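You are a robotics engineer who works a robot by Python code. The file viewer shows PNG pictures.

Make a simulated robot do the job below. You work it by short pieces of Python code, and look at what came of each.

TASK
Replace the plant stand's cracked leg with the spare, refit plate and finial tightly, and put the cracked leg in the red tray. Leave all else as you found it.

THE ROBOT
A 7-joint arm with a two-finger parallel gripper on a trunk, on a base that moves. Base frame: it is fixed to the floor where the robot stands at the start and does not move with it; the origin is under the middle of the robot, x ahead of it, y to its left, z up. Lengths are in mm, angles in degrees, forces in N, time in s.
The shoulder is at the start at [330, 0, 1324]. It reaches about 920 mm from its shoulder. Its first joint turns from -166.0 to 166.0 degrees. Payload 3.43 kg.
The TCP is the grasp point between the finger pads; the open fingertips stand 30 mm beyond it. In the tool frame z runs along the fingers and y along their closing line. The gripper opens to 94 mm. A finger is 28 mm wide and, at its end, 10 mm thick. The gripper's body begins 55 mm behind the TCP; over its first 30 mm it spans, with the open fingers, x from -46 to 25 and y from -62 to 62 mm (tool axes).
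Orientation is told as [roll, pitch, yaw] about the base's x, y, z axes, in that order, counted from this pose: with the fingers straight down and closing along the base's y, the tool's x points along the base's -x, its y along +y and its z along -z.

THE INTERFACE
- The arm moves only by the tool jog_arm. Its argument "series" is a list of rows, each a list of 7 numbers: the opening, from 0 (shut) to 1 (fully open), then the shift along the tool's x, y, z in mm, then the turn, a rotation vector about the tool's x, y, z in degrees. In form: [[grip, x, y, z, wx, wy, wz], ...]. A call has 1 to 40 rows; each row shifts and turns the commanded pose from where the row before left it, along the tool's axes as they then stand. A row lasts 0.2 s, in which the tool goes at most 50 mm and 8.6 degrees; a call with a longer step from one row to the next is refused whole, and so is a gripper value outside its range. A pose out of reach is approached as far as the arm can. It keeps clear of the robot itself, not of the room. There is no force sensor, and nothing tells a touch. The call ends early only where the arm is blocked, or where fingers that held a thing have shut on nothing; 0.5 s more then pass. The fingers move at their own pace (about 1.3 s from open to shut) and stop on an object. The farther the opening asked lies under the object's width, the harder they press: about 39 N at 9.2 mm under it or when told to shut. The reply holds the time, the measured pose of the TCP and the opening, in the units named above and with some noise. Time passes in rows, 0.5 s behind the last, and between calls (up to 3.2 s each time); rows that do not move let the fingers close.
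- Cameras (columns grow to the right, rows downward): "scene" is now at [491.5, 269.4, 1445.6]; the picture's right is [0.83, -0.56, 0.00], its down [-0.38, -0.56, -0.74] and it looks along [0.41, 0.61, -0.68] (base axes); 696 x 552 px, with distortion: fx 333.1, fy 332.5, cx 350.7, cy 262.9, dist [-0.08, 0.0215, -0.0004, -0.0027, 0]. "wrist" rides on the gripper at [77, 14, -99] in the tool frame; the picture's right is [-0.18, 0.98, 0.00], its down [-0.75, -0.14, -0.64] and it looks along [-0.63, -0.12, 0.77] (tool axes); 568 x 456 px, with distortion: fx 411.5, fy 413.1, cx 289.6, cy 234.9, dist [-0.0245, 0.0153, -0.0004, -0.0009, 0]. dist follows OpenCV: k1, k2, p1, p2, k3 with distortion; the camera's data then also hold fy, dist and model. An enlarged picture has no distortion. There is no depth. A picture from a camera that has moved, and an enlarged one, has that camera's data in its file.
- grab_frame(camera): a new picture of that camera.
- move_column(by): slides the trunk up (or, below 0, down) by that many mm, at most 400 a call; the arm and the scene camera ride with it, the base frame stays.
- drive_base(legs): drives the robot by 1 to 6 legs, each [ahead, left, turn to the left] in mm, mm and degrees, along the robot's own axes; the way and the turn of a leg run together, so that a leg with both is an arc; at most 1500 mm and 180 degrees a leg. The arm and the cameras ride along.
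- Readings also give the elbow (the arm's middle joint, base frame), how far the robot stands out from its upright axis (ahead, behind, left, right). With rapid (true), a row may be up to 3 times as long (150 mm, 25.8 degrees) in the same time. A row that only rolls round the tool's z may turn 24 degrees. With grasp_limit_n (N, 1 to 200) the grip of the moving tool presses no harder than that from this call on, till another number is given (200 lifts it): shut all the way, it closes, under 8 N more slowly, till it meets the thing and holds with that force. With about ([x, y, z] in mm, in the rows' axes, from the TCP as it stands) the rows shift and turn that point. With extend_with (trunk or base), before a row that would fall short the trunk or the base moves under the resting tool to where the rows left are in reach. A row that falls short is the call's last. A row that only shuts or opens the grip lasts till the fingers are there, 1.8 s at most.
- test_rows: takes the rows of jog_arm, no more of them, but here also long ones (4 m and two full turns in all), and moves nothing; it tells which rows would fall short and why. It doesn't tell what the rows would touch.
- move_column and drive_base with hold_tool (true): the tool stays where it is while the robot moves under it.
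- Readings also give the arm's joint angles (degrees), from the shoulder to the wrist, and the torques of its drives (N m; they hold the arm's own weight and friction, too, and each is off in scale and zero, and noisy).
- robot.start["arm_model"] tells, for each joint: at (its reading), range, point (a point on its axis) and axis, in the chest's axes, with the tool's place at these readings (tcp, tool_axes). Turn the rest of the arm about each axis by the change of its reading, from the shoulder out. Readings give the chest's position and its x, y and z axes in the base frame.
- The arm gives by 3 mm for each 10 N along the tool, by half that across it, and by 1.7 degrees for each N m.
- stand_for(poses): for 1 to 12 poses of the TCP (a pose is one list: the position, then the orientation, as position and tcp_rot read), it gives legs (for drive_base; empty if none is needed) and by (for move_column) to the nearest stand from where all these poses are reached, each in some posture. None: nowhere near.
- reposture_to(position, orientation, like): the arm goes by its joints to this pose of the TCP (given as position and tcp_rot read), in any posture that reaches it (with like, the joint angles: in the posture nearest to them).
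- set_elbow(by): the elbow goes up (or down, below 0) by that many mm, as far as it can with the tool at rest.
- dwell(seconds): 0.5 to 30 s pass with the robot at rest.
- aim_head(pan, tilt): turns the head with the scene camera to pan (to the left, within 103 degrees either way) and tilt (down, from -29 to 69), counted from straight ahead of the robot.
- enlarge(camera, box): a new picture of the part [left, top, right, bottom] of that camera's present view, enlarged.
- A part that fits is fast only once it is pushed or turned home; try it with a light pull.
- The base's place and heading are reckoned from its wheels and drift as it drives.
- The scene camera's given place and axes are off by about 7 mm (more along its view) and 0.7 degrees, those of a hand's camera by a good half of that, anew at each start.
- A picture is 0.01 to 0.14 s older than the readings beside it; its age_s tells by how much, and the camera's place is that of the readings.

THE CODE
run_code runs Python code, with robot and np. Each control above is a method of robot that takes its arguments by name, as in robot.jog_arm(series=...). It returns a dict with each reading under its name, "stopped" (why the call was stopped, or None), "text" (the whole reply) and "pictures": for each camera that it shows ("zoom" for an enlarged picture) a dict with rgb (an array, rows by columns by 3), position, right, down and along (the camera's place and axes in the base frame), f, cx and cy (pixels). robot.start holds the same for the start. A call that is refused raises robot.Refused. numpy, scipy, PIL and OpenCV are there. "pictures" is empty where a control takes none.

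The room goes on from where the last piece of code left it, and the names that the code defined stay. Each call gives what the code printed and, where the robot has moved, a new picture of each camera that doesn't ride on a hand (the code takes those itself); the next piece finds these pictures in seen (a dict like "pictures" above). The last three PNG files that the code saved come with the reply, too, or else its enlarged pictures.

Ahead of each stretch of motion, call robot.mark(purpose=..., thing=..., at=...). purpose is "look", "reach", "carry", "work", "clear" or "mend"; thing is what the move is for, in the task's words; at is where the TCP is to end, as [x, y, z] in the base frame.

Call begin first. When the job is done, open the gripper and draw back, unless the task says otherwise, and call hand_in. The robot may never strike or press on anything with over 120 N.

Request:
begin()

```text
The code runs in /workdir/runs/start0.
time: 0.0
position: [29.5, 477.2, 1128.9]
tcp_rot: [0.0, 0.0, -0.1]
opening: 94.3
joint angles: [-83.2, 83.1, -78.1, 74.5, -100.0, 99.5, -23.9]
joint torques: [-0.47, 22.67, 9.44, 2.57, 0.97, 0.02, -0.11]
elbow: [337.4, 372.0, 1288.1]
trunk travel left (down, up): [-519.0, 91.0]
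robot x, y, heading: [4.1, -2.2, 0.2]
stands out: [541.0, 450.0, 584.0, 290.0]
chest position: [330.3, 1.2, 1323.6]
chest axes: [[1.0, 0.0, 0.0], [0.0, 1.0, -0.0002], [0.0, 0.0002, 1.0]]
head pan, tilt: [56.3, 42.7]
at 0 s; pictures: scene
```

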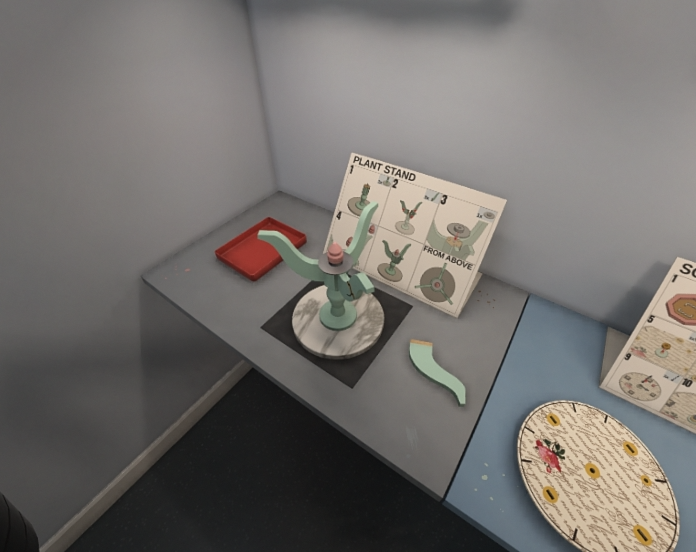

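```python
from PIL import Image
print(robot.start.keys())
print(robot.start['text'])
print(robot.start['arm_model'])
for k,v in robot.start['pictures']['scene'].items():
    if k!='rgb': print(k,v)
r=robot.enlarge(camera='scene',box=[320,140,520,320])
r=robot.enlarge(camera='scene',box=[250,190,420,370])
r=robot.enlarge(camera='scene',box=[390,320,490,420])
for k,v in r['pictures']['zoom'].items():
    print(k, v if k!='rgb' else v.shape)
```

```text
dict_keys(['stopped', 'text', 'time', 'position', 'tcp_rot', 'opening', 'joint angles', 'joint torques', 'elbow', 'trunk travel left (down, up)', 'robot x, y, heading', 'stands out', 'chest position', 'chest axes', 'head pan, tilt', 'pictures', 'arm_model'])
time: 0.0
position: [29.5, 477.2, 1128.9]
tcp_rot: [0.0, 0.0, -0.1]
opening: 94.3
joint angles: [-83.2, 83.1, -78.1, 74.5, -100.0, 99.5, -23.9]
joint torques: [-0.47, 22.67, 9.44, 2.57, 0.97, 0.02, -0.11]
elbow: [337.4, 372.0, 1288.1]
trunk travel left (down, up): [-519.0, 91.0]
robot x, y, heading: [4.1, -2.2, 0.2]
stands out: [541.0, 450.0, 584.0, 290.0]
chest position: [330.3, 1.2, 1323.6]
chest axes: [[1.0, 0.0, 0.0], [0.0, 1.0, -0.0002], [0.0, 0.0002, 1.0]]
head pan, tilt: [56.3, 42.7]
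{'at': [-83.17, 83.09, -78.1, 74.54, -99.96, 99.51, -23.86], 'range': [[-164.0, 164.0], [-66.0, 124.0], [-147.0, 147.0], [2.0, 147.0], [-164.0, 164.0], [-115.0, 115.0], [-172.0, 172.0]], 'point': [[-0.1, -0.3, 100.2], [-0.1, -0.2, 0.2], [13.1, 109.5, -13.1], [7.4, 370.8, -36.7], [-73.7, 446.9, -25.7], [-301.6, 477.0, 11.3], [-301.6, 477.0, -58.7]], 'axis': [[0.0, 0.0002, -1.0], [0.9929, -0.1188, 0.0], [0.118, 0.9857, -0.1201], [0.2186, 0.0922, 0.9714], [-0.9022, 0.3985, 0.1652], [-0.404, -0.9147, -0.0002], [0.0001, 0.0002, -1.0]], 'slides': [False, False, False, False, False, False, False], 'tcp': [-301.6, 477.0, -193.7], 'tool_axes': [[-1.0, -0.0006, -0.0001], [-0.0006, 1.0, 0.0002], [0.0001, 0.0002, -1.0]]}
position [ 491.5  269.4 1445.6]
right [ 8.317e-01 -5.552e-01  1.000e-04]
down [-0.3763 -0.5638 -0.7352]
along [ 0.4082  0.6114 -0.6779]
f 333.1
cx 350.7
cy 262.9
fy 332.5
dist [-0.08    0.0215 -0.0004 -0.0027  0.    ]
model radial
age_s 0.116
position [ 491.5  269.4 1445.6]
right [ 8.317e-01 -5.552e-01  1.000e-04]
down [-0.3763 -0.5638 -0.7352]
along [ 0.4082  0.6114 -0.6779]
f 1735.3
cx -131.3
cy -299.3
age_s 0.116
rgb (549, 696, 3)
at 0 s; pictures: 002_zoom.png, 003_zoom.png, 004_zoom.png
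```

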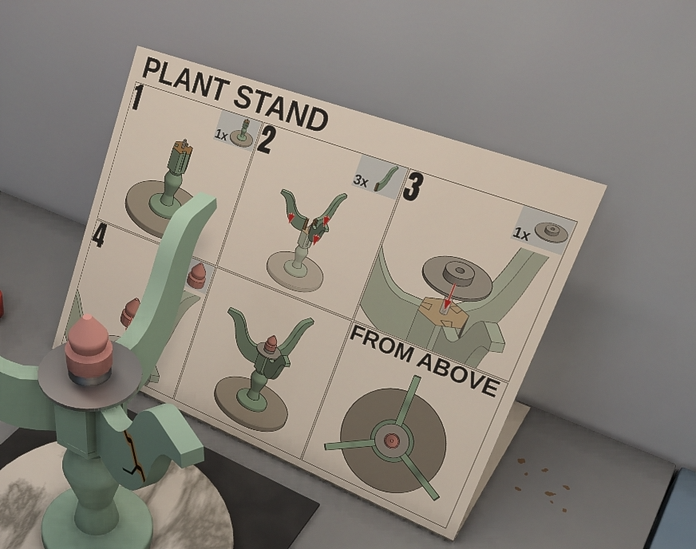

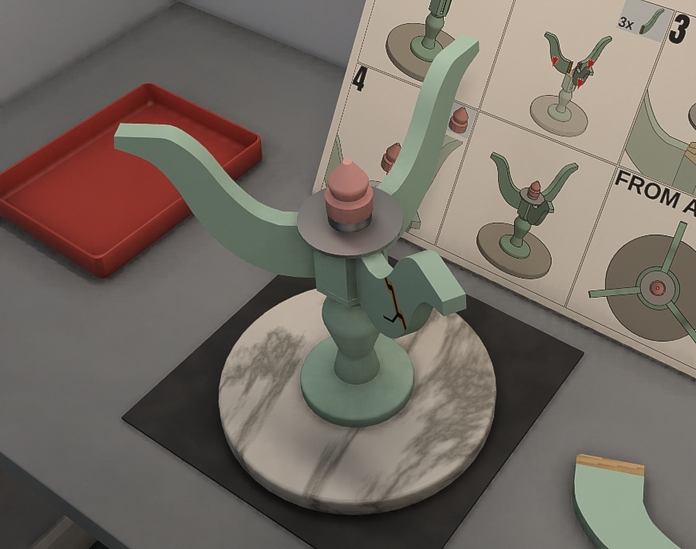

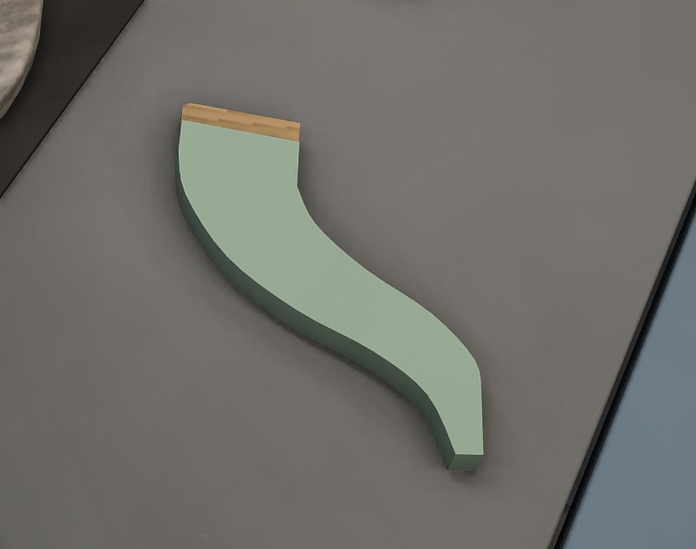

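```python
r=robot.enlarge(camera='scene',box=[420,190,500,270])
r=robot.enlarge(camera='scene',box=[380,180,445,245])
r=robot.enlarge(camera='scene',box=[305,225,385,305])
```

```text
at 0 s; pictures: 005_zoom.png, 006_zoom.png, 007_zoom.png
```

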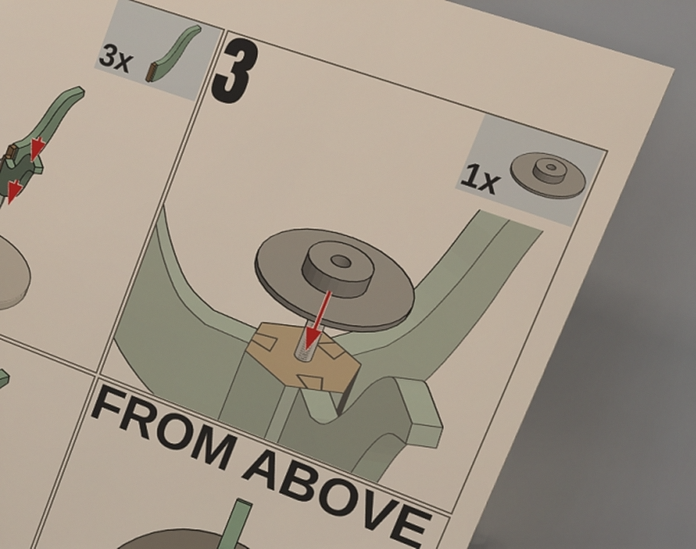

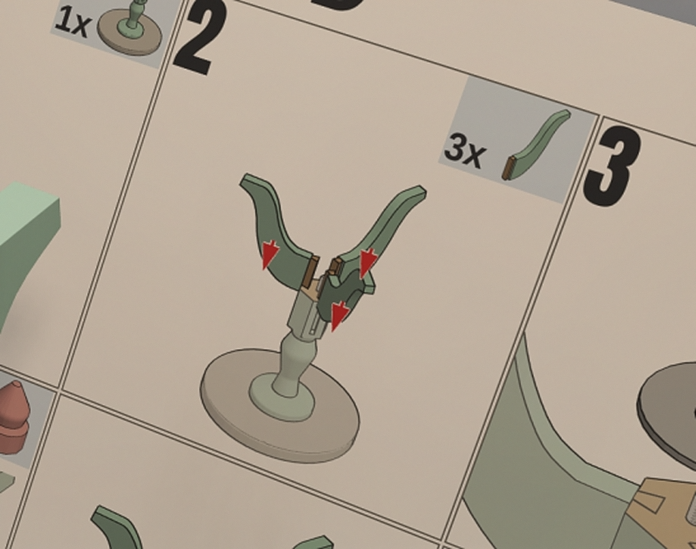

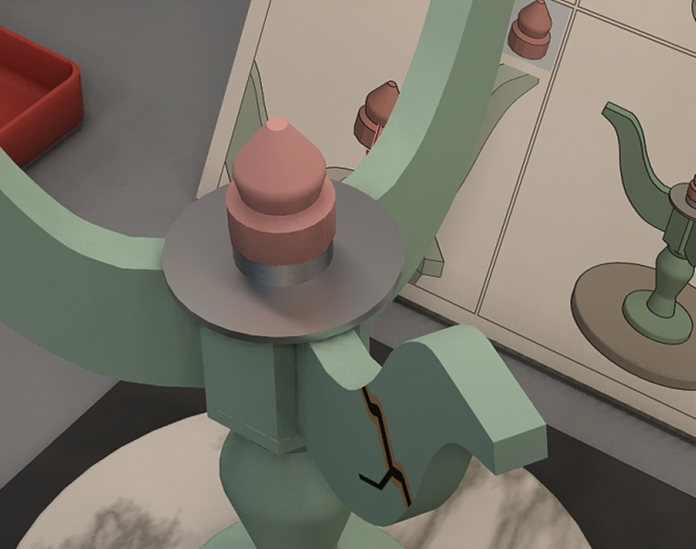

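```python
import cv2
from scipy.spatial.transform import Rotation as Rot
np.set_printoptions(precision=2,suppress=True,linewidth=150)
def camR(p): 
    R=np.array([p['right'],p['down'],p['along']],float).T
    u,s,vt=np.linalg.svd(R); return u@vt
def camK(p): return np.array([[p['f'],0,p['cx']],[0,p.get('fy',p['f']),p['cy']],[0,0,1.]])
def camD(p): return np.array(p['dist'],float) if p.get('dist') is not None else np.zeros(5)
def ray(p,uv):
    n=cv2.undistortPoints(np.array(uv,float).reshape(-1,1,2),camK(p),camD(p)).reshape(-1,2)
    d=(camR(p)@np.c_[n,np.ones(len(n))].T).T
    d/=np.linalg.norm(d,axis=1)[:,None]
    return np.array(p['position'],float),d.squeeze()
def onz(p,uv,z):
    o,d=ray(p,uv); d=np.atleast_2d(d)
    return (o+d*((z-o[2])/d[:,2])[:,None]).squeeze()
def proj(p,X):
    X=np.atleast_2d(np.array(X,float)); c=(X-np.array(p['position']))@camR(p)
    uv,_=cv2.projectPoints(c,np.zeros(3),np.zeros(3),camK(p),camD(p)); return uv.reshape(-1,2).squeeze()
def tri(obs):
    A=np.zeros((3,3));b=np.zeros(3)
    for p,uv in obs:
        o,d=ray(p,uv);M=np.eye(3)-np.outer(d,d);A+=M;b+=M@o
    X=np.linalg.solve(A,b)
    return X,[np.round(proj(p,X)-uv,1) for p,uv in obs]
S0=robot.start['pictures']['scene']
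print('floor', onz(S0,[[251,371],[150,472],[72,550]],0))
for z in (700,750,800,850,900):
    print(z, onz(S0,[[142,277],[445,500],[279,190],[528,294],[338,330],[260,250],[437,372]],z)[:,:2].round().tolist())
Z0a=robot.enlarge(camera='scene',box=[250,190,420,370])['pictures']['zoom']
Z0b=robot.enlarge(camera='scene',box=[305,225,385,305])['pictures']['zoom']
Z0c=robot.enlarge(camera='scene',box=[390,320,490,420])['pictures']['zoom']
Z0d=robot.enlarge(camera='scene',box=[320,140,520,320])['pictures']['zoom']
r=robot.enlarge(camera='scene',box=[320,195,390,265])
r=robot.enlarge(camera='scene',box=[335,160,400,225])
W0=robot.grab_frame(camera='wrist')['pictures']['wrist']
print({k:v for k,v in W0.items() if k!='rgb'})
```

```text
floor [[ 542.03 1201.96    0.  ]
 [  37.45 1000.46    0.  ]
 [-236.33  890.24    0.  ]]
700 [[342.0, 1260.0], [720.0, 284.0], [942.0, 1507.0], [1315.0, 522.0], [762.0, 737.0], [716.0, 1171.0], [897.0, 493.0]]
750 [[352.0, 1193.0], [704.0, 283.0], [911.0, 1424.0], [1260.0, 505.0], [744.0, 706.0], [701.0, 1111.0], [870.0, 478.0]]
800 [[362.0, 1127.0], [689.0, 282.0], [881.0, 1341.0], [1205.0, 488.0], [726.0, 674.0], [686.0, 1050.0], [843.0, 463.0]]
850 [[372.0, 1061.0], [674.0, 281.0], [851.0, 1258.0], [1150.0, 471.0], [708.0, 643.0], [671.0, 990.0], [816.0, 448.0]]
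900 [[382.0, 994.0], [658.0, 280.0], [821.0, 1175.0], [1094.0, 454.0], [690.0, 612.0], [656.0, 929.0], [788.0, 433.0]]
{'position': array([ -49.5,  493.1, 1228.7]), 'right': array([ 0.18,  0.98, -0.  ]), 'down': array([ 0.75, -0.14,  0.64]), 'along': array([ 0.63, -0.12, -0.77]), 'f': 411.5, 'cx': 289.6, 'cy': 234.9, 'fy': 413.1, 'dist': array([-0.02,  0.02, -0.  , -0.  ,  0.  ]), 'model': 'radial', 'age_s': 0.096}
at 0 s; pictures: 011_zoom.png, 012_zoom.png, 013_zoom.png
```

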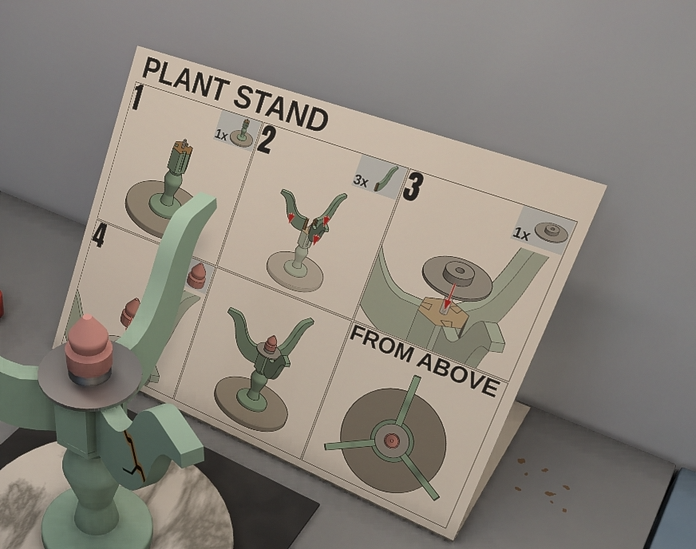

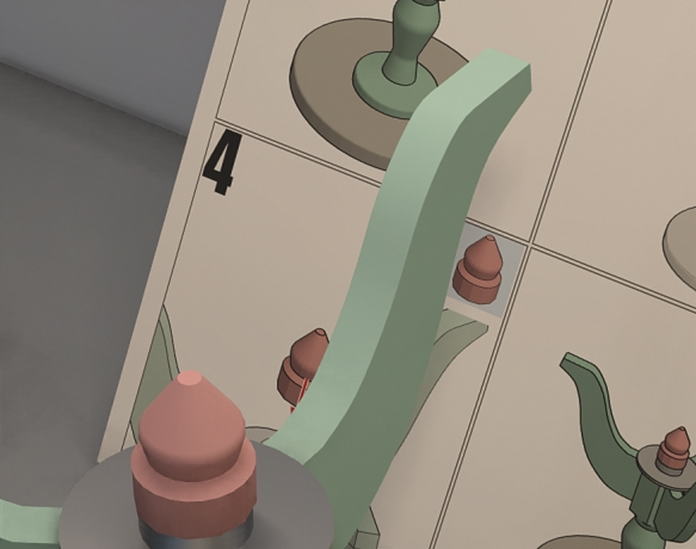

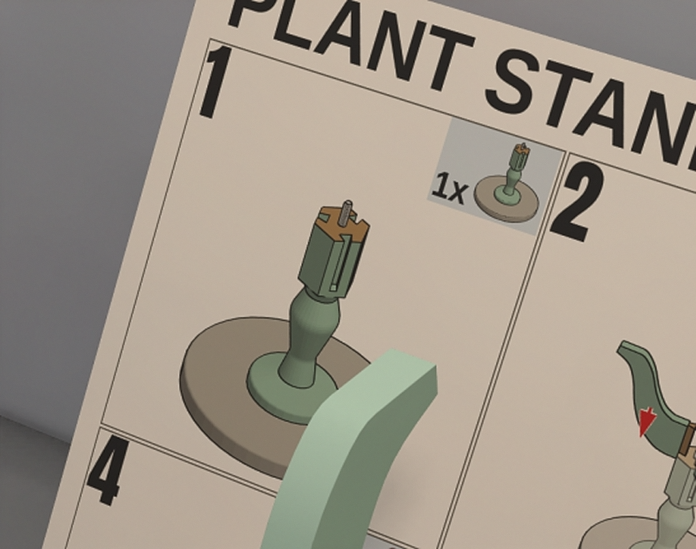

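```python
Image.fromarray(W0['rgb']).save('w0.png')
z=robot.enlarge(camera='scene',box=[100,250,520,552])['pictures']['zoom']
im=(255*(z['rgb']/255.)**0.5).astype(np.uint8); Image.fromarray(im).save('under.png')
z=robot.enlarge(camera='scene',box=[200,200,320,295])['pictures']['zoom']; Z0e=z
Image.fromarray(z['rgb']).save('tray.png')
```

```text
at 0 s; pictures: w0.png, under.png, tray.png
```

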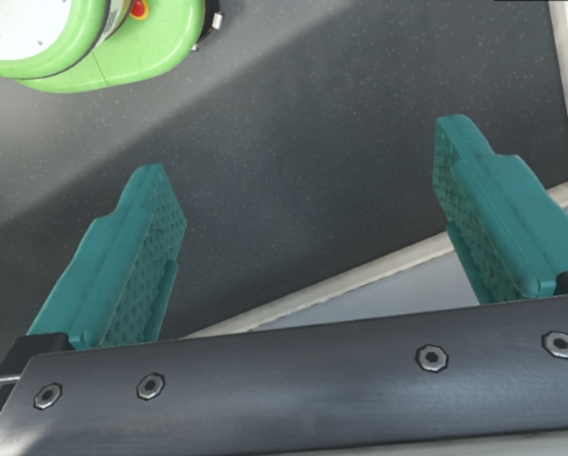

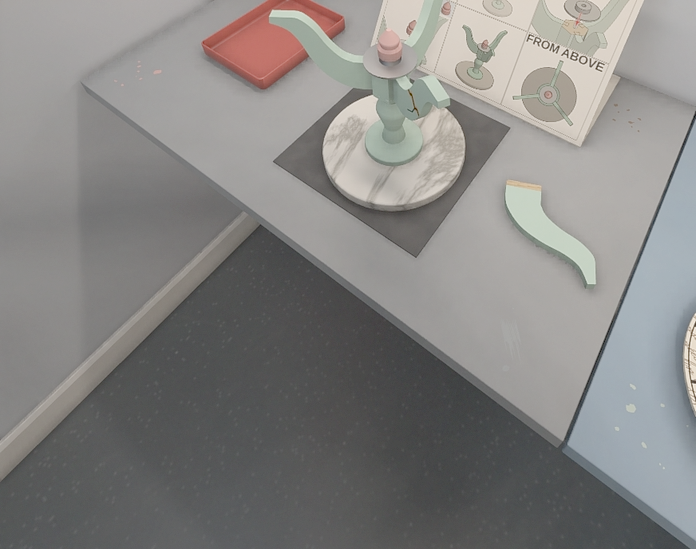

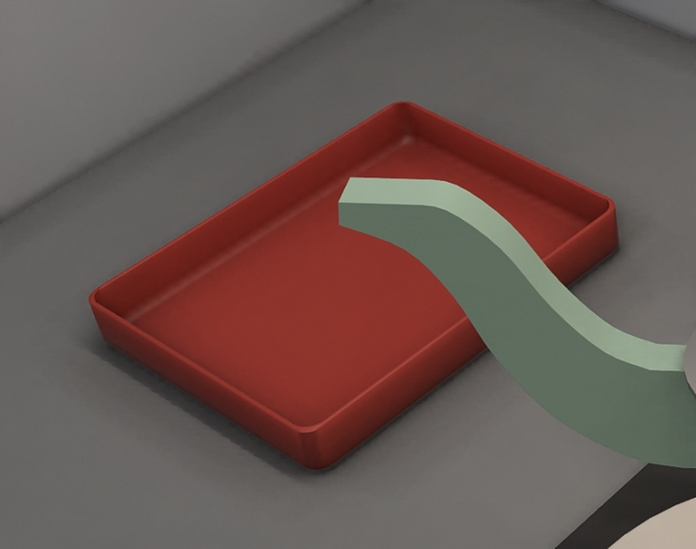

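```python
AM=robot.start['arm_model']
q0=np.array(AM['at']);PT=np.array(AM['point']);AX=np.array(AM['axis']);AX/=np.linalg.norm(AX,axis=1)[:,None];RNG=np.array(AM['range'])
def fk(q,pts=False):
    R=np.eye(3);t=np.zeros(3);P=[]
    for i in range(7):
        P.append(R@PT[i]+t)
        Ri=Rot.from_rotvec(AX[i]*np.radians(q[i]-q0[i])).as_matrix()
        t=t+R@(PT[i]-Ri@PT[i]);R=R@Ri
    p=R@np.array(AM['tcp'])+t;Rt=R@np.array(AM['tool_axes']).T
    return (p,Rt,np.array(P)) if pts else (p,Rt)
RD=np.diag([-1.,1,-1])
def rpy2R(r): return Rot.from_euler('xyz',r,degrees=True).as_matrix()@RD
def R2rpy(R): return Rot.from_matrix(R@RD.T).as_euler('xyz',degrees=True)
ZT=800
# stand rough
def circ(P):
    A=np.c_[2*P[:,:2],np.ones(len(P))];s=np.linalg.lstsq(A,(P[:,:2]**2).sum(1),rcond=None)[0];return s[:2],np.sqrt(s[2]+s[:2]@s[:2])
c,rr=circ(onz(Z0a,[[219,385],[240,330],[300,291],[470,330],[496,390],[470,460],[360,503],[250,462]],ZT+20));print(c,rr)
def zon(p,uv,c):
    o,d=ray(p,uv);t=((c-o[:2])@d[:2])/(d[:2]@d[:2]);return o+t*d
print('tip',zon(Z0b,[277,124],c),'plate',zon(Z0b,[284,250],c))
zp=zon(Z0b,[284,250],c)[2]
print(circ(onz(Z0b,[[163,260],[190,205],[370,192],[404,250],[360,318],[280,337],[200,315]],zp)))
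sp=onz(Z0c,[[183,105],[300,123],[299,141],[181,121],[297,186],[481,378],[483,455],[457,455]],ZT+16);print(sp)
ez=sp[2]-sp[3];ez/=np.linalg.norm(ez);er=np.cross(ez,[0,0,1]);print(er,ez);print(np.c_[(sp-sp[2])@er,(sp-sp[2])@ez])
for z in (zp+90,zp+100,zp+110):
  f=onz(Z0a,[[118,130],[470,38],[455,298]],z);d=f[:,:2]-c;print(z,np.hypot(*d.T),np.degrees(np.arctan2(d[:,1],d[:,0])))
print('tray',onz(Z0e,[[85,299],[402,97],[620,202],[310,436]],ZT+25))
print('wall wrist',onz(W0,[[190,335],[440,233],[560,60],[565,160]],0))
```

```text
[740.75 696.97] 108.82987930385781
tip [ 740.32  697.22 1041.86] plate [740.75 696.97 994.09]
(array([740.73, 696.46]), np.float64(35.753302658504005))
[[840.87 550.78 816.  ]
 [876.1  516.47 816.  ]
 [869.51 510.26 816.  ]
 [834.84 545.2  816.  ]
 [853.72 495.1  816.  ]
 [853.56 396.95 816.  ]
 [831.78 376.58 816.  ]
 [823.92 381.83 816.  ]]
[-0.71 -0.7   0.  ] [ 0.7  -0.71  0.  ]
[[ -8.21 -48.94]
 [ -9.05   0.23]
 [  0.     0.  ]
 [ -0.   -49.22]
 [ 21.89  -0.37]
 [ 91.15  69.19]
 [120.95  68.31]
 [122.84  59.04]]
1084.0947321148426 [135.49 111.48 168.19] [ 155.68   10.62 -103.02]
1094.0947321148426 [133.85  99.98 176.66] [ 161.52    4.68 -104.34]
1104.0947321148426 [133.62  89.82 185.22] [ 167.44   -2.71 -105.53]
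tray [[ 564.06 1087.59  825.  ]
 [ 767.74 1163.87  825.  ]
 [ 824.97 1008.61  825.  ]
 [ 621.52  932.14  825.  ]]
wall wrist [[1501.53 -296.06    0.  ]
 [1061.27  879.78    0.  ]
 [ 459.98 1193.77    0.  ]
 [ 809.54 1286.44    0.  ]]
at 0 s; pictures: none, as the robot has not moved
```

```python
from scipy.spatial.transform import Slerp
from scipy.optimize import least_squares
def Rz(a): return Rot.from_euler('z',a,degrees=True).as_matrix()
def down(yaw): return Rz(yaw)@RD
def unit(v): v=np.array(v,float); return v/np.linalg.norm(v)
def rows_from(poses,p,R):
    rows=[]
    for g,p2,R2 in poses:
        d=R.T@(np.array(p2)-p);w=np.degrees(Rot.from_matrix(R.T@R2).as_rotvec())
        rows.append([float(g)]+[float(x) for x in d]+[float(x) for x in w]);p,R=np.array(p2,float),R2
    return rows
def sideR(az,tilt):
    r=np.array([np.cos(np.radians(az)),np.sin(np.radians(az)),0]);zz=np.array([0,0,1.]);n=np.cross(r,zz)
    x=r*np.cos(np.radians(tilt))+zz*np.sin(np.radians(tilt));z=-n
    return np.array([x,np.cross(z,x),z]).T
for i in range(3):
    r=robot.grab_frame(camera='wrist');print(r['text'][:200],r['pictures']['wrist']['position'])
p0=np.array(robot.start['position']);R0=rpy2R(robot.start['tcp_rot'])
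U=Rz(21.2)
for su,sv,hd in [(510,450,21),(480,470,21)]:
    sh=U@[su,sv,0];ctr=sh-Rz(hd)@[330,0,0];print('ctr',ctr)
    T=lambda p,R:(1,Rz(-hd)@(np.array(p)-ctr),Rz(-hd)@R)
    P=[(1,[330,400,1129],down(0)),(1,[560,230,1129],down(0)),(1,[620,-60,1129],down(0)),
       T([741,697,1129],down(21)),T([741,697,1035],down(21)),T([741,697,1129],down(21)),T([560,860,1129],down(21)),T([560,860,835],down(21)),T([540,700,1000],down(60)),
       T([640,637,1000],sideR(-99,45)),T([729,623,1000],sideR(-99,45)),T([729,623,1075],sideR(-99,45)),T([560,700,1100],down(100)),T([560,900,1000],down(60)),T([694,1048,835],down(40)),T([540,860,1000],down(50)),T([600,520,1000],down(70)),T([850,455,830],down(90)),T([850,455,1000],down(90)),T([729,623,1075],sideR(-99,45))]
    for sub in (P[:15],P[:3]+P[16:]):
      try: print(robot.test_rows(series=rows_from(sub,p0,R0))['text'])
      except robot.Refused as e: print('ref',e)
```

```text
taken [ -49.5  493.1 1228.7]
taken [ -49.5  493.1 1228.7]
taken [ -49.5  493.1 1228.7]
ctr [  4.67 485.71   0.  ]
would fall short: row 10, 11, 12, 13 (row 10: joint 3, 6 at its end (1 is at the shoulder); short by 36.0 mm and 33.0 degrees; another posture of the arm reaches the last pose; with extend_with the robot looks for a place from which the rows are in reach)
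would fall short: row 4, 5, 6, 7 (row 4: joint 7 at its end (1 is at the shoulder); short by 50.0 mm and 13.0 degrees; another posture of the arm reaches the last pose; with extend_with the robot looks for a place from which the rows are in reach)
ctr [-30.53 493.51   0.  ]
would fall short: row 10, 11, 12, 13, 14 (row 10: joint 3, 6 at its end (1 is at the shoulder); short by 32.0 mm and 30.0 degrees; another posture of the arm reaches the last pose; with extend_with the robot looks for a place from which the rows are in reach)
would fall short: row 4, 5, 6, 7 (row 4: joint 7 at its end (1 is at the shoulder); short by 70.0 mm and 17.0 degrees; another posture of the arm reaches the last pose; with extend_with the robot looks for a place from which the rows are in reach)
at 0 s; pictures: scene
```

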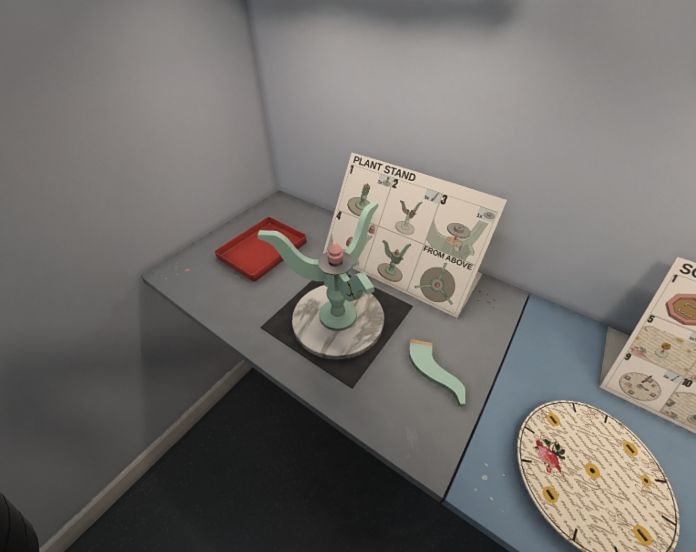

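```python
def _rod(a,t):
    K=np.array([[0,-a[2],a[1]],[a[2],0,-a[0]],[-a[1],a[0],0]]);return np.eye(3)+np.sin(t)*K+(1-np.cos(t))*K@K
def fkj(q):
    R=np.eye(3);t=np.zeros(3);P=[];A=[]
    for i in range(7):
        P.append(R@PT[i]+t);A.append(R@AX[i])
        Ri=_rod(AX[i],np.radians(q[i]-q0[i]));t=t+R@(PT[i]-Ri@PT[i]);R=R@Ri
    p=R@np.array(AM['tcp'])+t;Rt=R@np.array(AM['tool_axes']).T;P=np.array(P);A=np.array(A)
    return p,Rt,P,np.r_[np.cross(A,p-P).T/300,A.T]
def ik(p,R,q,n=40):
    q=np.array(q,float)
    for i in range(n):
        pc,Rc,P,J=fkj(q);e=np.r_[(p-pc)/300,Rot.from_matrix(R@Rc.T).as_rotvec()]
        if np.abs(e).max()<1e-3: return (q+180)%360-180
        dq=J.T@np.linalg.solve(J@J.T+1e-3*np.eye(6),e);dq*=min(1,0.5/np.abs(dq).max());q+=np.degrees(dq)
    return None
def marg(q): return np.minimum(q-RNG[:,0],RNG[:,1]-q).min()
rs=np.random.RandomState(0)
def sols(p,R,n=120):
    out={}
    for i in range(n):
        q=ik(p,R,rs.uniform(RNG[:,0],RNG[:,1]))
        if q is None or marg(q)<0: continue
        k=(int(np.sign(q[1])),int(np.sign(q[2])),int(np.sign(q[5])))
        if k not in out or marg(q)>marg(out[k]): out[k]=q
    return out
print(fkj(np.zeros(7))[:3])
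KP={'fin':([741,697,1035],down(90)),'side':([729,623,1000],sideR(-99,45)),'sideup':([729,623,1075],sideR(-99,45)),'sidepre':([660,634,1000],sideR(-99,45)),'tray':([694,1048,835],down(45)),'spare':([850,455,830],down(90))}
for su,sv,sz,hd in [(490,460,1324,21),(460,460,1200,21)]:
    sh=U@[su,sv,sz];print(su,sv,sz)
    for k,(p,R) in KP.items():
        for kk,q in sorted(sols(Rz(-hd)@(np.array(p)-sh),Rz(-hd)@R).items()):
            if kk[0]>0: print('  ',k,kk,q.round(),round(marg(q)),'elbow',fkj(q)[2][3].round())
```

```text
(array([   0.12,  -64.71, -904.85]), array([[-1., -0.,  0.],
       [-0.,  1.,  0.],
       [-0.,  0., -1.]]), array([[  -0.1 ,   -0.3 ,  100.2 ],
       [  -0.02,   -0.27,    0.2 ],
       [   0.05,   -0.32, -111.09],
       [  37.56,   -0.2 , -370.82],
       [   0.15,   -0.17, -476.13],
       [   0.12,  -64.69, -699.85],
       [   0.13,  -64.7 , -769.85]]))
490 460 1324
   fin (1, -1, -1) [  59.   98. -110.  122.   86.  -69.   -7.] 25 elbow [ 220. -299.   37.]
   fin (1, -1, 1) [  61.   79.  -92.   98. -101.   89.  149.] 23 elbow [ 210. -300.  -73.]
   fin (1, 1, -1) [ -38.   96.  110.   98.  -94.  -70. -127.] 28 elbow [313. 201.  28.]
   fin (1, 1, 1) [-36. 107. 118. 122.  89.  57.  29.] 17 elbow [311. 183.  93.]
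   side (1, -1, -1) [ 109.   39. -139.  112.  -70.  -63.  -36.] 8 elbow [ -46. -207. -307.]
   side (1, -1, 1) [  75.   67. -132.  131.  137.   99.  147.] 15 elbow [ 110. -315. -167.]
   side (1, 1, -1) [-105.   32.  128.  122.   -7.  -10. -153.] 19 elbow [ -17.  181. -325.]
   side (1, 1, 1) [-78.  47. 136. 111. -99.  32. -72.] 11 elbow [  77.  244. -271.]
   sideup (1, -1, -1) [  95.   51. -134.  124.  -57.  -78.  -40.] 13 elbow [   3. -273. -255.]
   sideup (1, -1, 1) [  73.   76. -125.  141.  147.  105.  145.] 6 elbow [ 133. -331. -108.]
   sideup (1, 1, -1) [-107.   28.  123.  129.  -27.  -21. -133.] 18 elbow [ -16.  160. -336.]
   sideup (1, 1, 1) [ -79.   48.  133.  124. -119.   33.  -50.] 14 elbow [  76.  249. -267.]
   sidepre (1, -1, 1) [ 112.   46. -144.  140.  118.   75.  125.] 3 elbow [ -73. -235. -280.]
   sidepre (1, 1, -1) [-101.   50.  140.  138.   48.  -24.  149.] 7 elbow [ -26.  264. -261.]
   sidepre (1, 1, 1) [-114.   42.  144.  119.  -65.    8.  -93.] 3 elbow [ -70.  214. -297.]
   tray (1, -1, -1) [   4.   65. -101.   67.   70.  -71.   45.] 44 elbow [ 334.   15. -165.]
   tray (1, -1, 1) [  -1.   71. -110.   40.  -88.   63. -160.] 12 elbow [ 345.   43. -134.]
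   tray (1, 1, -1) [-54.  60.  80.  41. -63. -74. -13.] 39 elbow [ 223.  240. -178.]
   tray (1, 1, 1) [-55.  73. 114.  68.  98.  62. 137.] 33 elbow [ 231.  266. -123.]
   spare (1, -1, -1) [  69.   66. -106.   73.   70.  -69.  -58.] 41 elbow [ 152. -301. -160.]
   spare (1, -1, 1) [  66.   65.  -98.   47. -104.   68.   96.] 45 elbow [ 169. -292. -159.]
   spare (1, 1, -1) [   5.   61.   88.   48.  -66.  -73. -125.] 42 elbow [ 321.  -67. -177.]
   spare (1, 1, 1) [  2.  60.  97.  72. 118.  76.  31.] 39 elbow [ 317.  -49. -191.]
460 460 1200
   fin (1, -1, -1) [ 59.  93. -86. 117.  95. -92. -11.] 23 elbow [ 221. -300.   25.]
   fin (1, -1, 1) [ 57. 100. -95.  93. -80.  85. 146.] 24 elbow [ 230. -287.   64.]
   fin (1, 1, -1) [ -39.   98.   92.   93.  -98.  -87. -122.] 26 elbow [308. 204.  50.]
   fin (1, 1, 1) [-41.  97.  89. 117.  83.  88.  36.] 27 elbow [300. 215.  48.]
   side (1, -1, -1) [ 104.   29. -121.  127.  -54.  -62.  -66.] 20 elbow [  -7. -167. -333.]
   side (1, -1, 1) [  68.   84. -117.  141.  159.  106.  147.] 5 elbow [ 167. -329.  -54.]
   side (1, 1, -1) [-107.   16.  115.  129.  -41.  -33. -114.] 18 elbow [   7.   91. -361.]
   side (1, 1, 1) [ -67.   59.  125.  127. -129.   42.  -52.] 20 elbow [ 147.  270. -210.]
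   sideup (1, -1, -1) [  88.   30. -105.  135.  -44.  -72.  -78.] 12 elbow [  42. -179. -325.]
   sideup (1, 1, -1) [ -17.    1.   15.  136.  -41.  -55. -109.] 11 elbow [  47.    4. -370.]
   sideup (1, 1, 1) [ -56.   84.  125.  136. -138.   59.  -67.] 11 elbow [231. 286. -62.]
   sidepre (1, -1, -1) [ 100.   43. -135.  135.  -59.  -80.  -56.] 12 elbow [ -13. -233. -291.]
   sidepre (1, 1, -1) [-130.   25.  133.  136.  -49.  -30. -110.] 11 elbow [ -63.  119. -347.]
   sidepre (1, 1, 1) [ -81.   60.  135.  135. -122.   39.  -52.] 12 elbow [  74.  299. -209.]
   tray (1, -1, -1) [   5.   82. -105.   75.   86.  -73.   47.] 42 elbow [368.   3. -62.]
   tray (1, -1, 1) [   3.   79. -100.   48.  -91.   75. -158.] 14 elbow [365.  20. -76.]
   tray (1, 1, -1) [ -51.   86.  117.   48. -106.  -67.  -19.] 30 elbow [256. 267. -43.]
   tray (1, 1, 1) [-54.  88. 114.  75.  86.  66. 136.] 33 elbow [246. 278. -31.]
   spare (1, -1, -1) [  63.   93. -122.   81.   99.  -59.  -54.] 25 elbow [ 197. -317.    0.]
   spare (1, -1, 1) [  63.   88. -121.   56.  -73.   64.  100.] 26 elbow [ 198. -315.  -30.]
   spare (1, 1, -1) [   3.   81.  105.   55.  -91.  -73. -129.] 42 elbow [362. -57. -68.]
   spare (1, 1, 1) [  2.  85. 110.  82.  92.  69.  27.] 37 elbow [367. -46. -47.]
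at 0 s; pictures: none, as the robot has not moved
```

```python
def ikopt(p,R,q,n=60):
    q=ik(p,R,q)
    if q is None: return None
    for i in range(n):
        J=fkj(q)[3];nv=np.linalg.svd(J)[2][-1]
        f=lambda q:(np.exp(-(q-RNG[:,0])/10)+np.exp(-(RNG[:,1]-q)/10)).sum()
        s=2*nv if f(q+2*nv)<f(q-2*nv) else -2*nv
        q2=ik(p,R,q+s)
        if q2 is None or f(q2)>=f(q): break
        q=q2
    return q
seeds={'fin':[59,93,-86,117,95,-92,-11],'side':[95,40,-121,115,-54,-62,-56],'sideup':[95,40,-121,115,-54,-62,-56],'sidepre':[95,40,-121,115,-54,-62,-56],'tray':[5,82,-105,75,86,-73,47],'spare':[69,66,-106,73,70,-69,-58]}
for su,sv in [(380,430),(400,460),(420,440),(420,480),(440,500),(450,460)]:
  for sz in (1150,1230,1324):
    sh=U@[su,sv,sz];out=[]
    for k,(p,R) in KP.items():
        q=ikopt(Rz(-21)@(np.array(p)-sh),Rz(-21)@R,seeds[k]);out.append((k,None if q is None else (round(marg(q)),round(q[3]))))
    print(su,sv,sz,out)
```

```text
380 430 1150 [('fin', (23, 97)), ('side', (28, 119)), ('sideup', (22, 125)), ('sidepre', (18, 129)), ('tray', None), ('spare', (36, 66))]
380 430 1230 [('fin', (29, 99)), ('side', (37, 110)), ('sideup', (28, 119)), ('sidepre', (27, 120)), ('tray', None), ('spare', (40, 57))]
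380 430 1324 [('fin', (34, 97)), ('side', (38, 97)), ('sideup', (39, 108)), ('sidepre', (18, 106)), ('tray', None), ('spare', (25, 27))]
400 460 1150 [('fin', (23, 101)), ('side', (24, 123)), ('sideup', (18, 129)), ('sidepre', (14, 133)), ('tray', (35, 55)), ('spare', (36, 67))]
400 460 1230 [('fin', (29, 103)), ('side', (33, 114)), ('sideup', (25, 122)), ('sidepre', (21, 123)), ('tray', (40, 43)), ('spare', (39, 59))]
400 460 1324 [('fin', (35, 102)), ('side', (31, 100)), ('sideup', (36, 111)), ('sidepre', (14, 109)), ('tray', None), ('spare', (30, 32))]
420 440 1150 [('fin', (23, 107)), ('side', (21, 126)), ('sideup', (15, 132)), ('sidepre', (12, 135)), ('tray', (36, 61)), ('spare', (36, 78))]
420 440 1230 [('fin', (29, 109)), ('side', (30, 117)), ('sideup', (21, 126)), ('sidepre', (17, 126)), ('tray', (39, 50)), ('spare', (39, 70))]
420 440 1324 [('fin', (34, 107)), ('side', (24, 103)), ('sideup', (30, 114)), ('sidepre', (10, 111)), ('tray', None), ('spare', (44, 54))]
420 480 1150 [('fin', (23, 105)), ('side', (21, 126)), ('sideup', (15, 132)), ('sidepre', (11, 136)), ('tray', (35, 68)), ('spare', (36, 70))]
420 480 1230 [('fin', (29, 107)), ('side', (31, 116)), ('sideup', (21, 126)), ('sidepre', (17, 126)), ('tray', (39, 59)), ('spare', (39, 61))]
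420 480 1324 [('fin', (35, 106)), ('side', (25, 102)), ('sideup', (31, 114)), ('sidepre', (10, 111)), ('tray', (33, 35)), ('spare', (38, 40))]
440 500 1150 [('fin', (23, 109)), ('side', (18, 129)), ('sideup', (11, 136)), ('sidepre', (8, 139)), ('tray', (36, 77)), ('spare', (36, 72))]
440 500 1230 [('fin', (29, 111)), ('side', (28, 119)), ('sideup', (18, 129)), ('sidepre', (14, 128)), ('tray', (39, 70)), ('spare', (40, 64))]
440 500 1324 [('fin', (35, 109)), ('side', (21, 105)), ('sideup', (27, 116)), ('sidepre', (7, 113)), ('tray', (44, 54)), ('spare', (41, 43))]
450 460 1150 [('fin', (23, 113)), ('side', (16, 131)), ('sideup', (9, 138)), ('sidepre', (7, 140)), ('tray', (36, 75)), ('spare', (37, 82))]
450 460 1230 [('fin', (29, 115)), ('side', (25, 121)), ('sideup', (16, 131)), ('sidepre', (11, 130)), ('tray', (40, 68)), ('spare', (39, 76))]
450 460 1324 [('fin', (34, 113)), ('side', (17, 107)), ('sideup', (22, 119)), ('sidepre', (4, 115)), ('tray', (44, 51)), ('spare', (43, 61))]
at 0 s; pictures: none, as the robot has not moved
```

```python
robot.mark(purpose='look',thing='floor where the base will drive',at=[29.5,477.2,1128.9])
r=robot.aim_head(pan=100,tilt=58)
print(r['text']);print({k:v for k,v in r['pictures']['scene'].items() if k!='rgb'})
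qr=ikopt(np.array([400,-130,-120.]),down(-20),seeds['fin']);print(qr,marg(qr))
```

```text
time: 1.5
position: [29.5, 477.2, 1128.9]
tcp_rot: [0.0, 0.0, -0.1]
opening: 94.3
joint angles: [-83.2, 83.1, -78.1, 74.5, -100.0, 99.5, -23.9]
joint torques: [-0.8, 21.76, 8.75, 3.55, 0.87, -0.05, 0.04]
elbow: [337.4, 372.0, 1288.1]
trunk travel left (down, up): [-519.0, 91.0]
robot x, y, heading: [4.1, -2.2, 0.2]
stands out: [494.0, 450.0, 584.0, 290.0]
chest position: [330.3, 1.2, 1323.6]
chest axes: [[1.0, 0.0, 0.0], [0.0, 1.0, -0.0002], [0.0, 0.0002, 1.0]]
head pan, tilt: [100.0, 58.0]
Traceback (most recent call last):
  File "code9", line 3, in <module>
    print(r['text']);print({k:v for k,v in r['pictures']['scene'].items() if k!='rgb'})
                                           ~~~~~~~~~~~~~^^^^^^^^^
KeyError: 'scene'
at 2 s; pictures: scene
```

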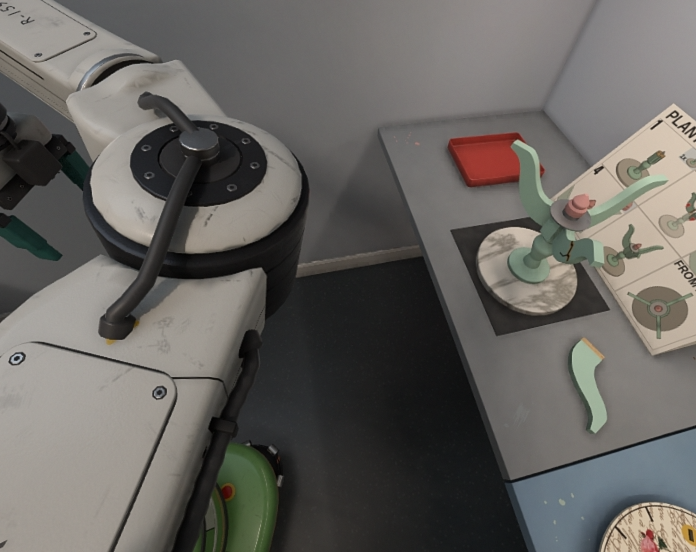

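```python
S1=seen['scene'];print({k:v for k,v in S1.items() if k!='rgb'})
print(tri([(S0,[354,387]),(S1,[497,335])]),tri([(S0,[445,499]),(S1,[510,481])]))
robot.mark(purpose='reach',thing='finial',at=[730,-130,1204])
try:
    r=robot.reposture_to(position=[730,-130,1204],orientation=[0,0,-20],like=[float(x) for x in qr]);print(r['text'])
except robot.Refused as e: print('refused',e)
```

```text
{'position': array([ 429.4,  267.4, 1423.8]), 'right': array([ 0.98,  0.17, -0.  ]), 'down': array([ 0.15, -0.84, -0.53]), 'along': array([-0.09,  0.52, -0.85]), 'f': 333.1, 'cx': 350.7, 'cy': 262.9, 'fy': 332.5, 'dist': array([-0.08,  0.02, -0.  , -0.  ,  0.  ]), 'model': 'radial', 'age_s': 0.086}
(array([677.54, 535.43, 798.73]), [array([-0., -0.]), array([0. , 0.1])]) (array([689.08, 283.55, 802.81]), [array([-0.1, -0.1]), array([0. , 0.1])])
Traceback (most recent call last):
  File "code10", line 5, in <module>
    r=robot.reposture_to(position=[730,-130,1204],orientation=[0,0,-20],like=[float(x) for x in qr]);print(r['text'])
                                                                                                ^^
NameError: name 'qr' is not defined
at 2 s; pictures: none, as the robot has not moved
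```

```python
qr=ikopt(np.array([400,-130,-120.]),down(-20),seeds['fin']);print(qr,marg(qr))
try:
    r=robot.reposture_to(position=[730,-130,1204],orientation=[0,0,-20],like=[float(x) for x in qr]);print(r['text'])
except robot.Refused as e: print('refused',e)
```

```text
[ 75.11 100.68 -80.83 129.33 104.03 -90.21  75.11] 17.67461789296908
time: 11.4
position: [730.2, -130.0, 1204.4]
tcp_rot: [-0.1, 0.0, -19.9]
opening: 94.3
joint angles: [74.9, 99.4, -79.9, 129.3, 103.7, -91.8, 75.3]
joint torques: [-1.02, 15.41, 8.96, -1.59, -0.97, 0.15, -0.07]
elbow: [460.6, -345.6, 1390.6]
trunk travel left (down, up): [-519.0, 91.0]
robot x, y, heading: [4.1, -2.2, 0.2]
stands out: [780.0, 450.0, 299.0, 417.0]
chest position: [330.5, 0.6, 1323.2]
chest axes: [[1.0, 0.0, -0.0002], [0.0, 1.0, 0.0], [0.0002, 0.0, 1.0]]
head pan, tilt: [100.0, 58.0]
at 11 s; pictures: scene
```

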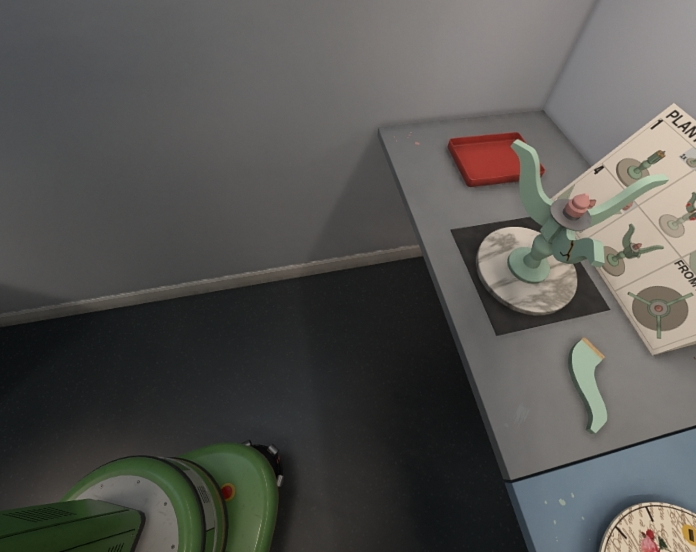

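```python
Z1c=robot.enlarge(camera='scene',box=[535,328,645,442])['pictures']['zoom']
Z1a=robot.enlarge(camera='scene',box=[490,130,680,290])['pictures']['zoom']
robot.mark(purpose='reach',thing='finial',at=[630,615,1154])
r=robot.drive_base(legs=[[-11,487,21]]);print(r['text'])
r=robot.move_column(by=-50)
r=robot.aim_head(pan=-35,tilt=44);print(r['text'])
```

```text
time: 14.7
position: [632.7, 606.0, 1204.2]
tcp_rot: [-0.1, 0.1, 1.4]
opening: 94.3
joint angles: [74.9, 99.4, -80.0, 129.3, 103.7, -91.8, 75.2]
joint torques: [0.07, 15.42, 9.0, -0.43, -0.99, -0.11, 0.02]
elbow: [457.5, 311.1, 1392.5]
trunk travel left (down, up): [-518.0, 92.0]
robot x, y, heading: [-96.7, 462.0, 21.1]
stands out: [780.0, 450.0, 315.0, 417.0]
chest position: [212.3, 580.5, 1323.0]
chest axes: [[0.932, 0.3624, -0.0001], [-0.3624, 0.932, -0.0001], [0.0001, 0.0001, 1.0]]
head pan, tilt: [100.0, 58.0]
time: 18.5
position: [633.5, 604.4, 1152.7]
tcp_rot: [0.0, 0.1, 1.4]
opening: 94.3
joint angles: [74.9, 99.1, -80.3, 129.3, 103.2, -91.7, 75.2]
joint torques: [-1.1, 15.53, 8.4, 0.32, -1.07, -0.24, 0.04]
elbow: [457.1, 308.0, 1339.8]
trunk travel left (down, up): [-468.0, 142.0]
robot x, y, heading: [-95.0, 460.8, 20.8]
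stands out: [781.0, 450.0, 315.0, 417.0]
chest position: [212.0, 580.4, 1276.1]
chest axes: [[0.9322, 0.3619, -0.0002], [-0.3619, 0.9322, 0.0001], [0.0002, 0.0, 1.0]]
head pan, tilt: [-35.0, 43.9]
at 18 s; pictures: scene, 029_zoom.png, 030_zoom.png
```

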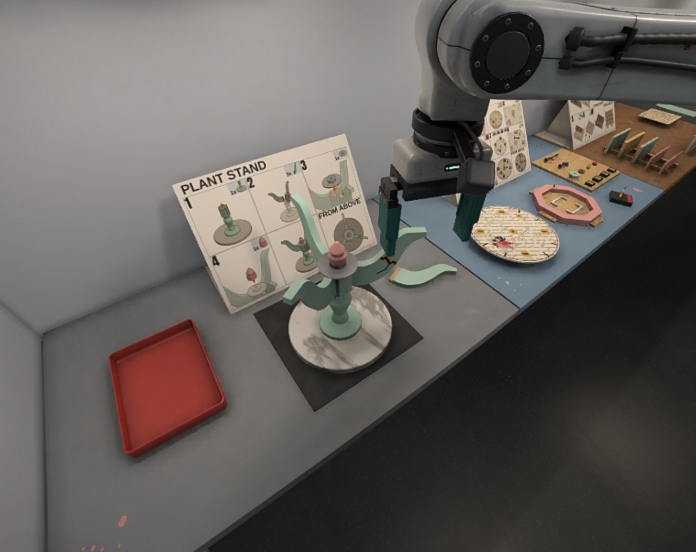

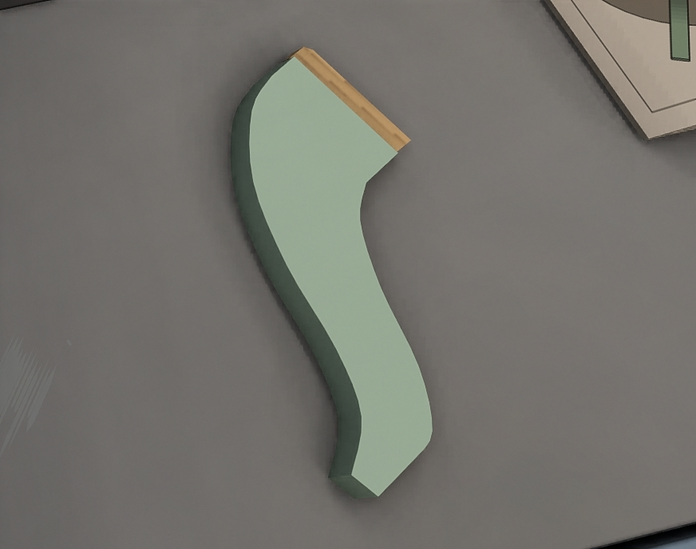

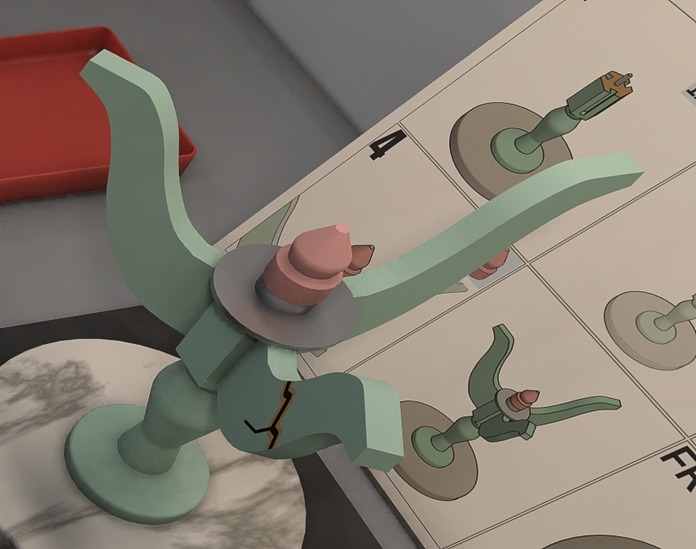

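```python
S2=seen['scene'];last=r
def zoom(cam,box): return robot.enlarge(camera=cam,box=[int(round(b)) for b in box])['pictures']['zoom']
def grab(cam): return robot.grab_frame(camera=cam)['pictures'][cam]
def save(p,n): Image.fromarray(p['rgb'] if isinstance(p,dict) else p).save(n)
def info(p): return {k:(v.tolist() if hasattr(v,'tolist') else v) for k,v in p.items() if k!='rgb'}
save(zoom('scene',[205,235,290,310]),'a.png')
Z2a=zoom('scene',[270,185,435,320]);save(Z2a,'b.png')
W2=grab('wrist');save(W2,'c.png');print(info(S2),info(W2))
```

```text
{'position': [331.7, 781.7, 1395.5], 'right': [-0.2384, -0.9712, 0.0001], 'down': [-0.6736, 0.1654, -0.7204], 'along': [0.6996, -0.1718, -0.6936], 'f': 333.1, 'cx': 350.7, 'cy': 262.9, 'fy': 332.5, 'dist': [-0.08, 0.0215, -0.0004, -0.0027, 0.0], 'model': 'radial', 'age_s': 0.118} {'position': [556.0, 617.2, 1252.6], 'right': [0.1605, 0.9871, -0.0012], 'down': [0.7578, -0.1225, 0.6409], 'along': [0.6325, -0.1038, -0.7677], 'f': 411.5, 'cx': 289.6, 'cy': 234.9, 'fy': 413.1, 'dist': [-0.0245, 0.0153, -0.0004, -0.0009, 0.0], 'model': 'radial', 'age_s': 0.098}
at 18 s; pictures: a.png, b.png, c.png
```

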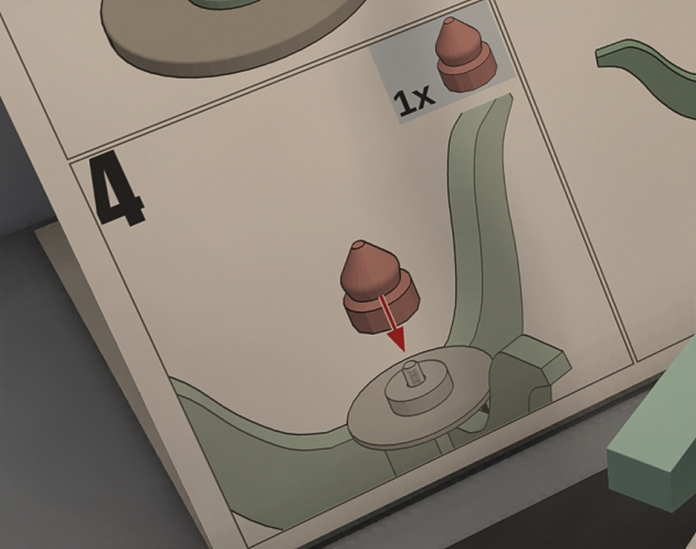

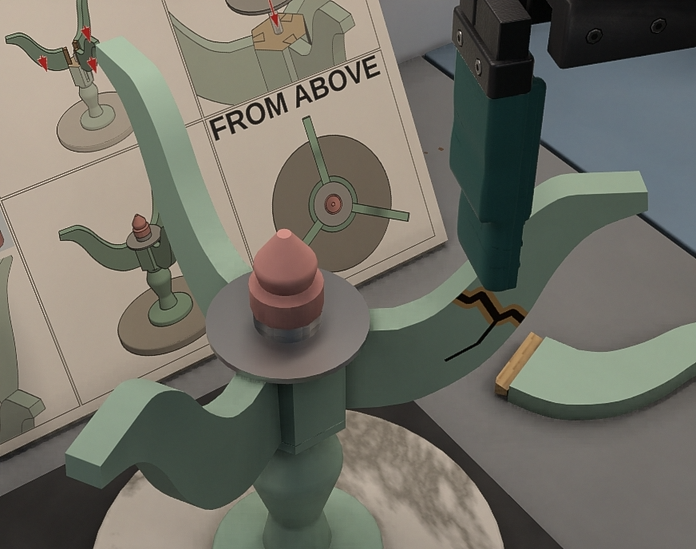

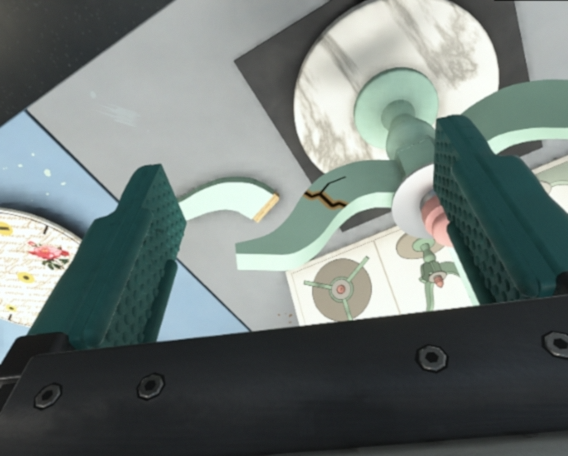

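```python
import time
t=time.time()
save(zoom('scene',[235,262,280,302]),'a.png')
Z2b=zoom('scene',[305,230,375,300]);save(Z2b,'b.png')
ZW2=zoom('wrist',[220,110,460,300]);save(ZW2,'c.png');print(time.time()-t,info(ZW2),ZW2['rgb'].shape,info(Z2b))
```

```text
2.8606114387512207 {'position': [556.0, 617.2, 1252.6], 'right': [0.1605, 0.9871, -0.0012], 'down': [0.7578, -0.1225, 0.6409], 'along': [0.6325, -0.1038, -0.7677], 'f': 969.0, 'cx': 164.0, 'cy': 297.1, 'age_s': 0.098} (453, 568, 3) {'position': [331.7, 781.7, 1395.5], 'right': [-0.2384, -0.9712, 0.0001], 'down': [-0.6736, 0.1654, -0.7204], 'along': [0.6996, -0.1718, -0.6936], 'f': 2605.2, 'cx': 431.6, 'cy': 257.9, 'age_s': 0.118}
at 18 s; pictures: a.png, b.png, c.png
```

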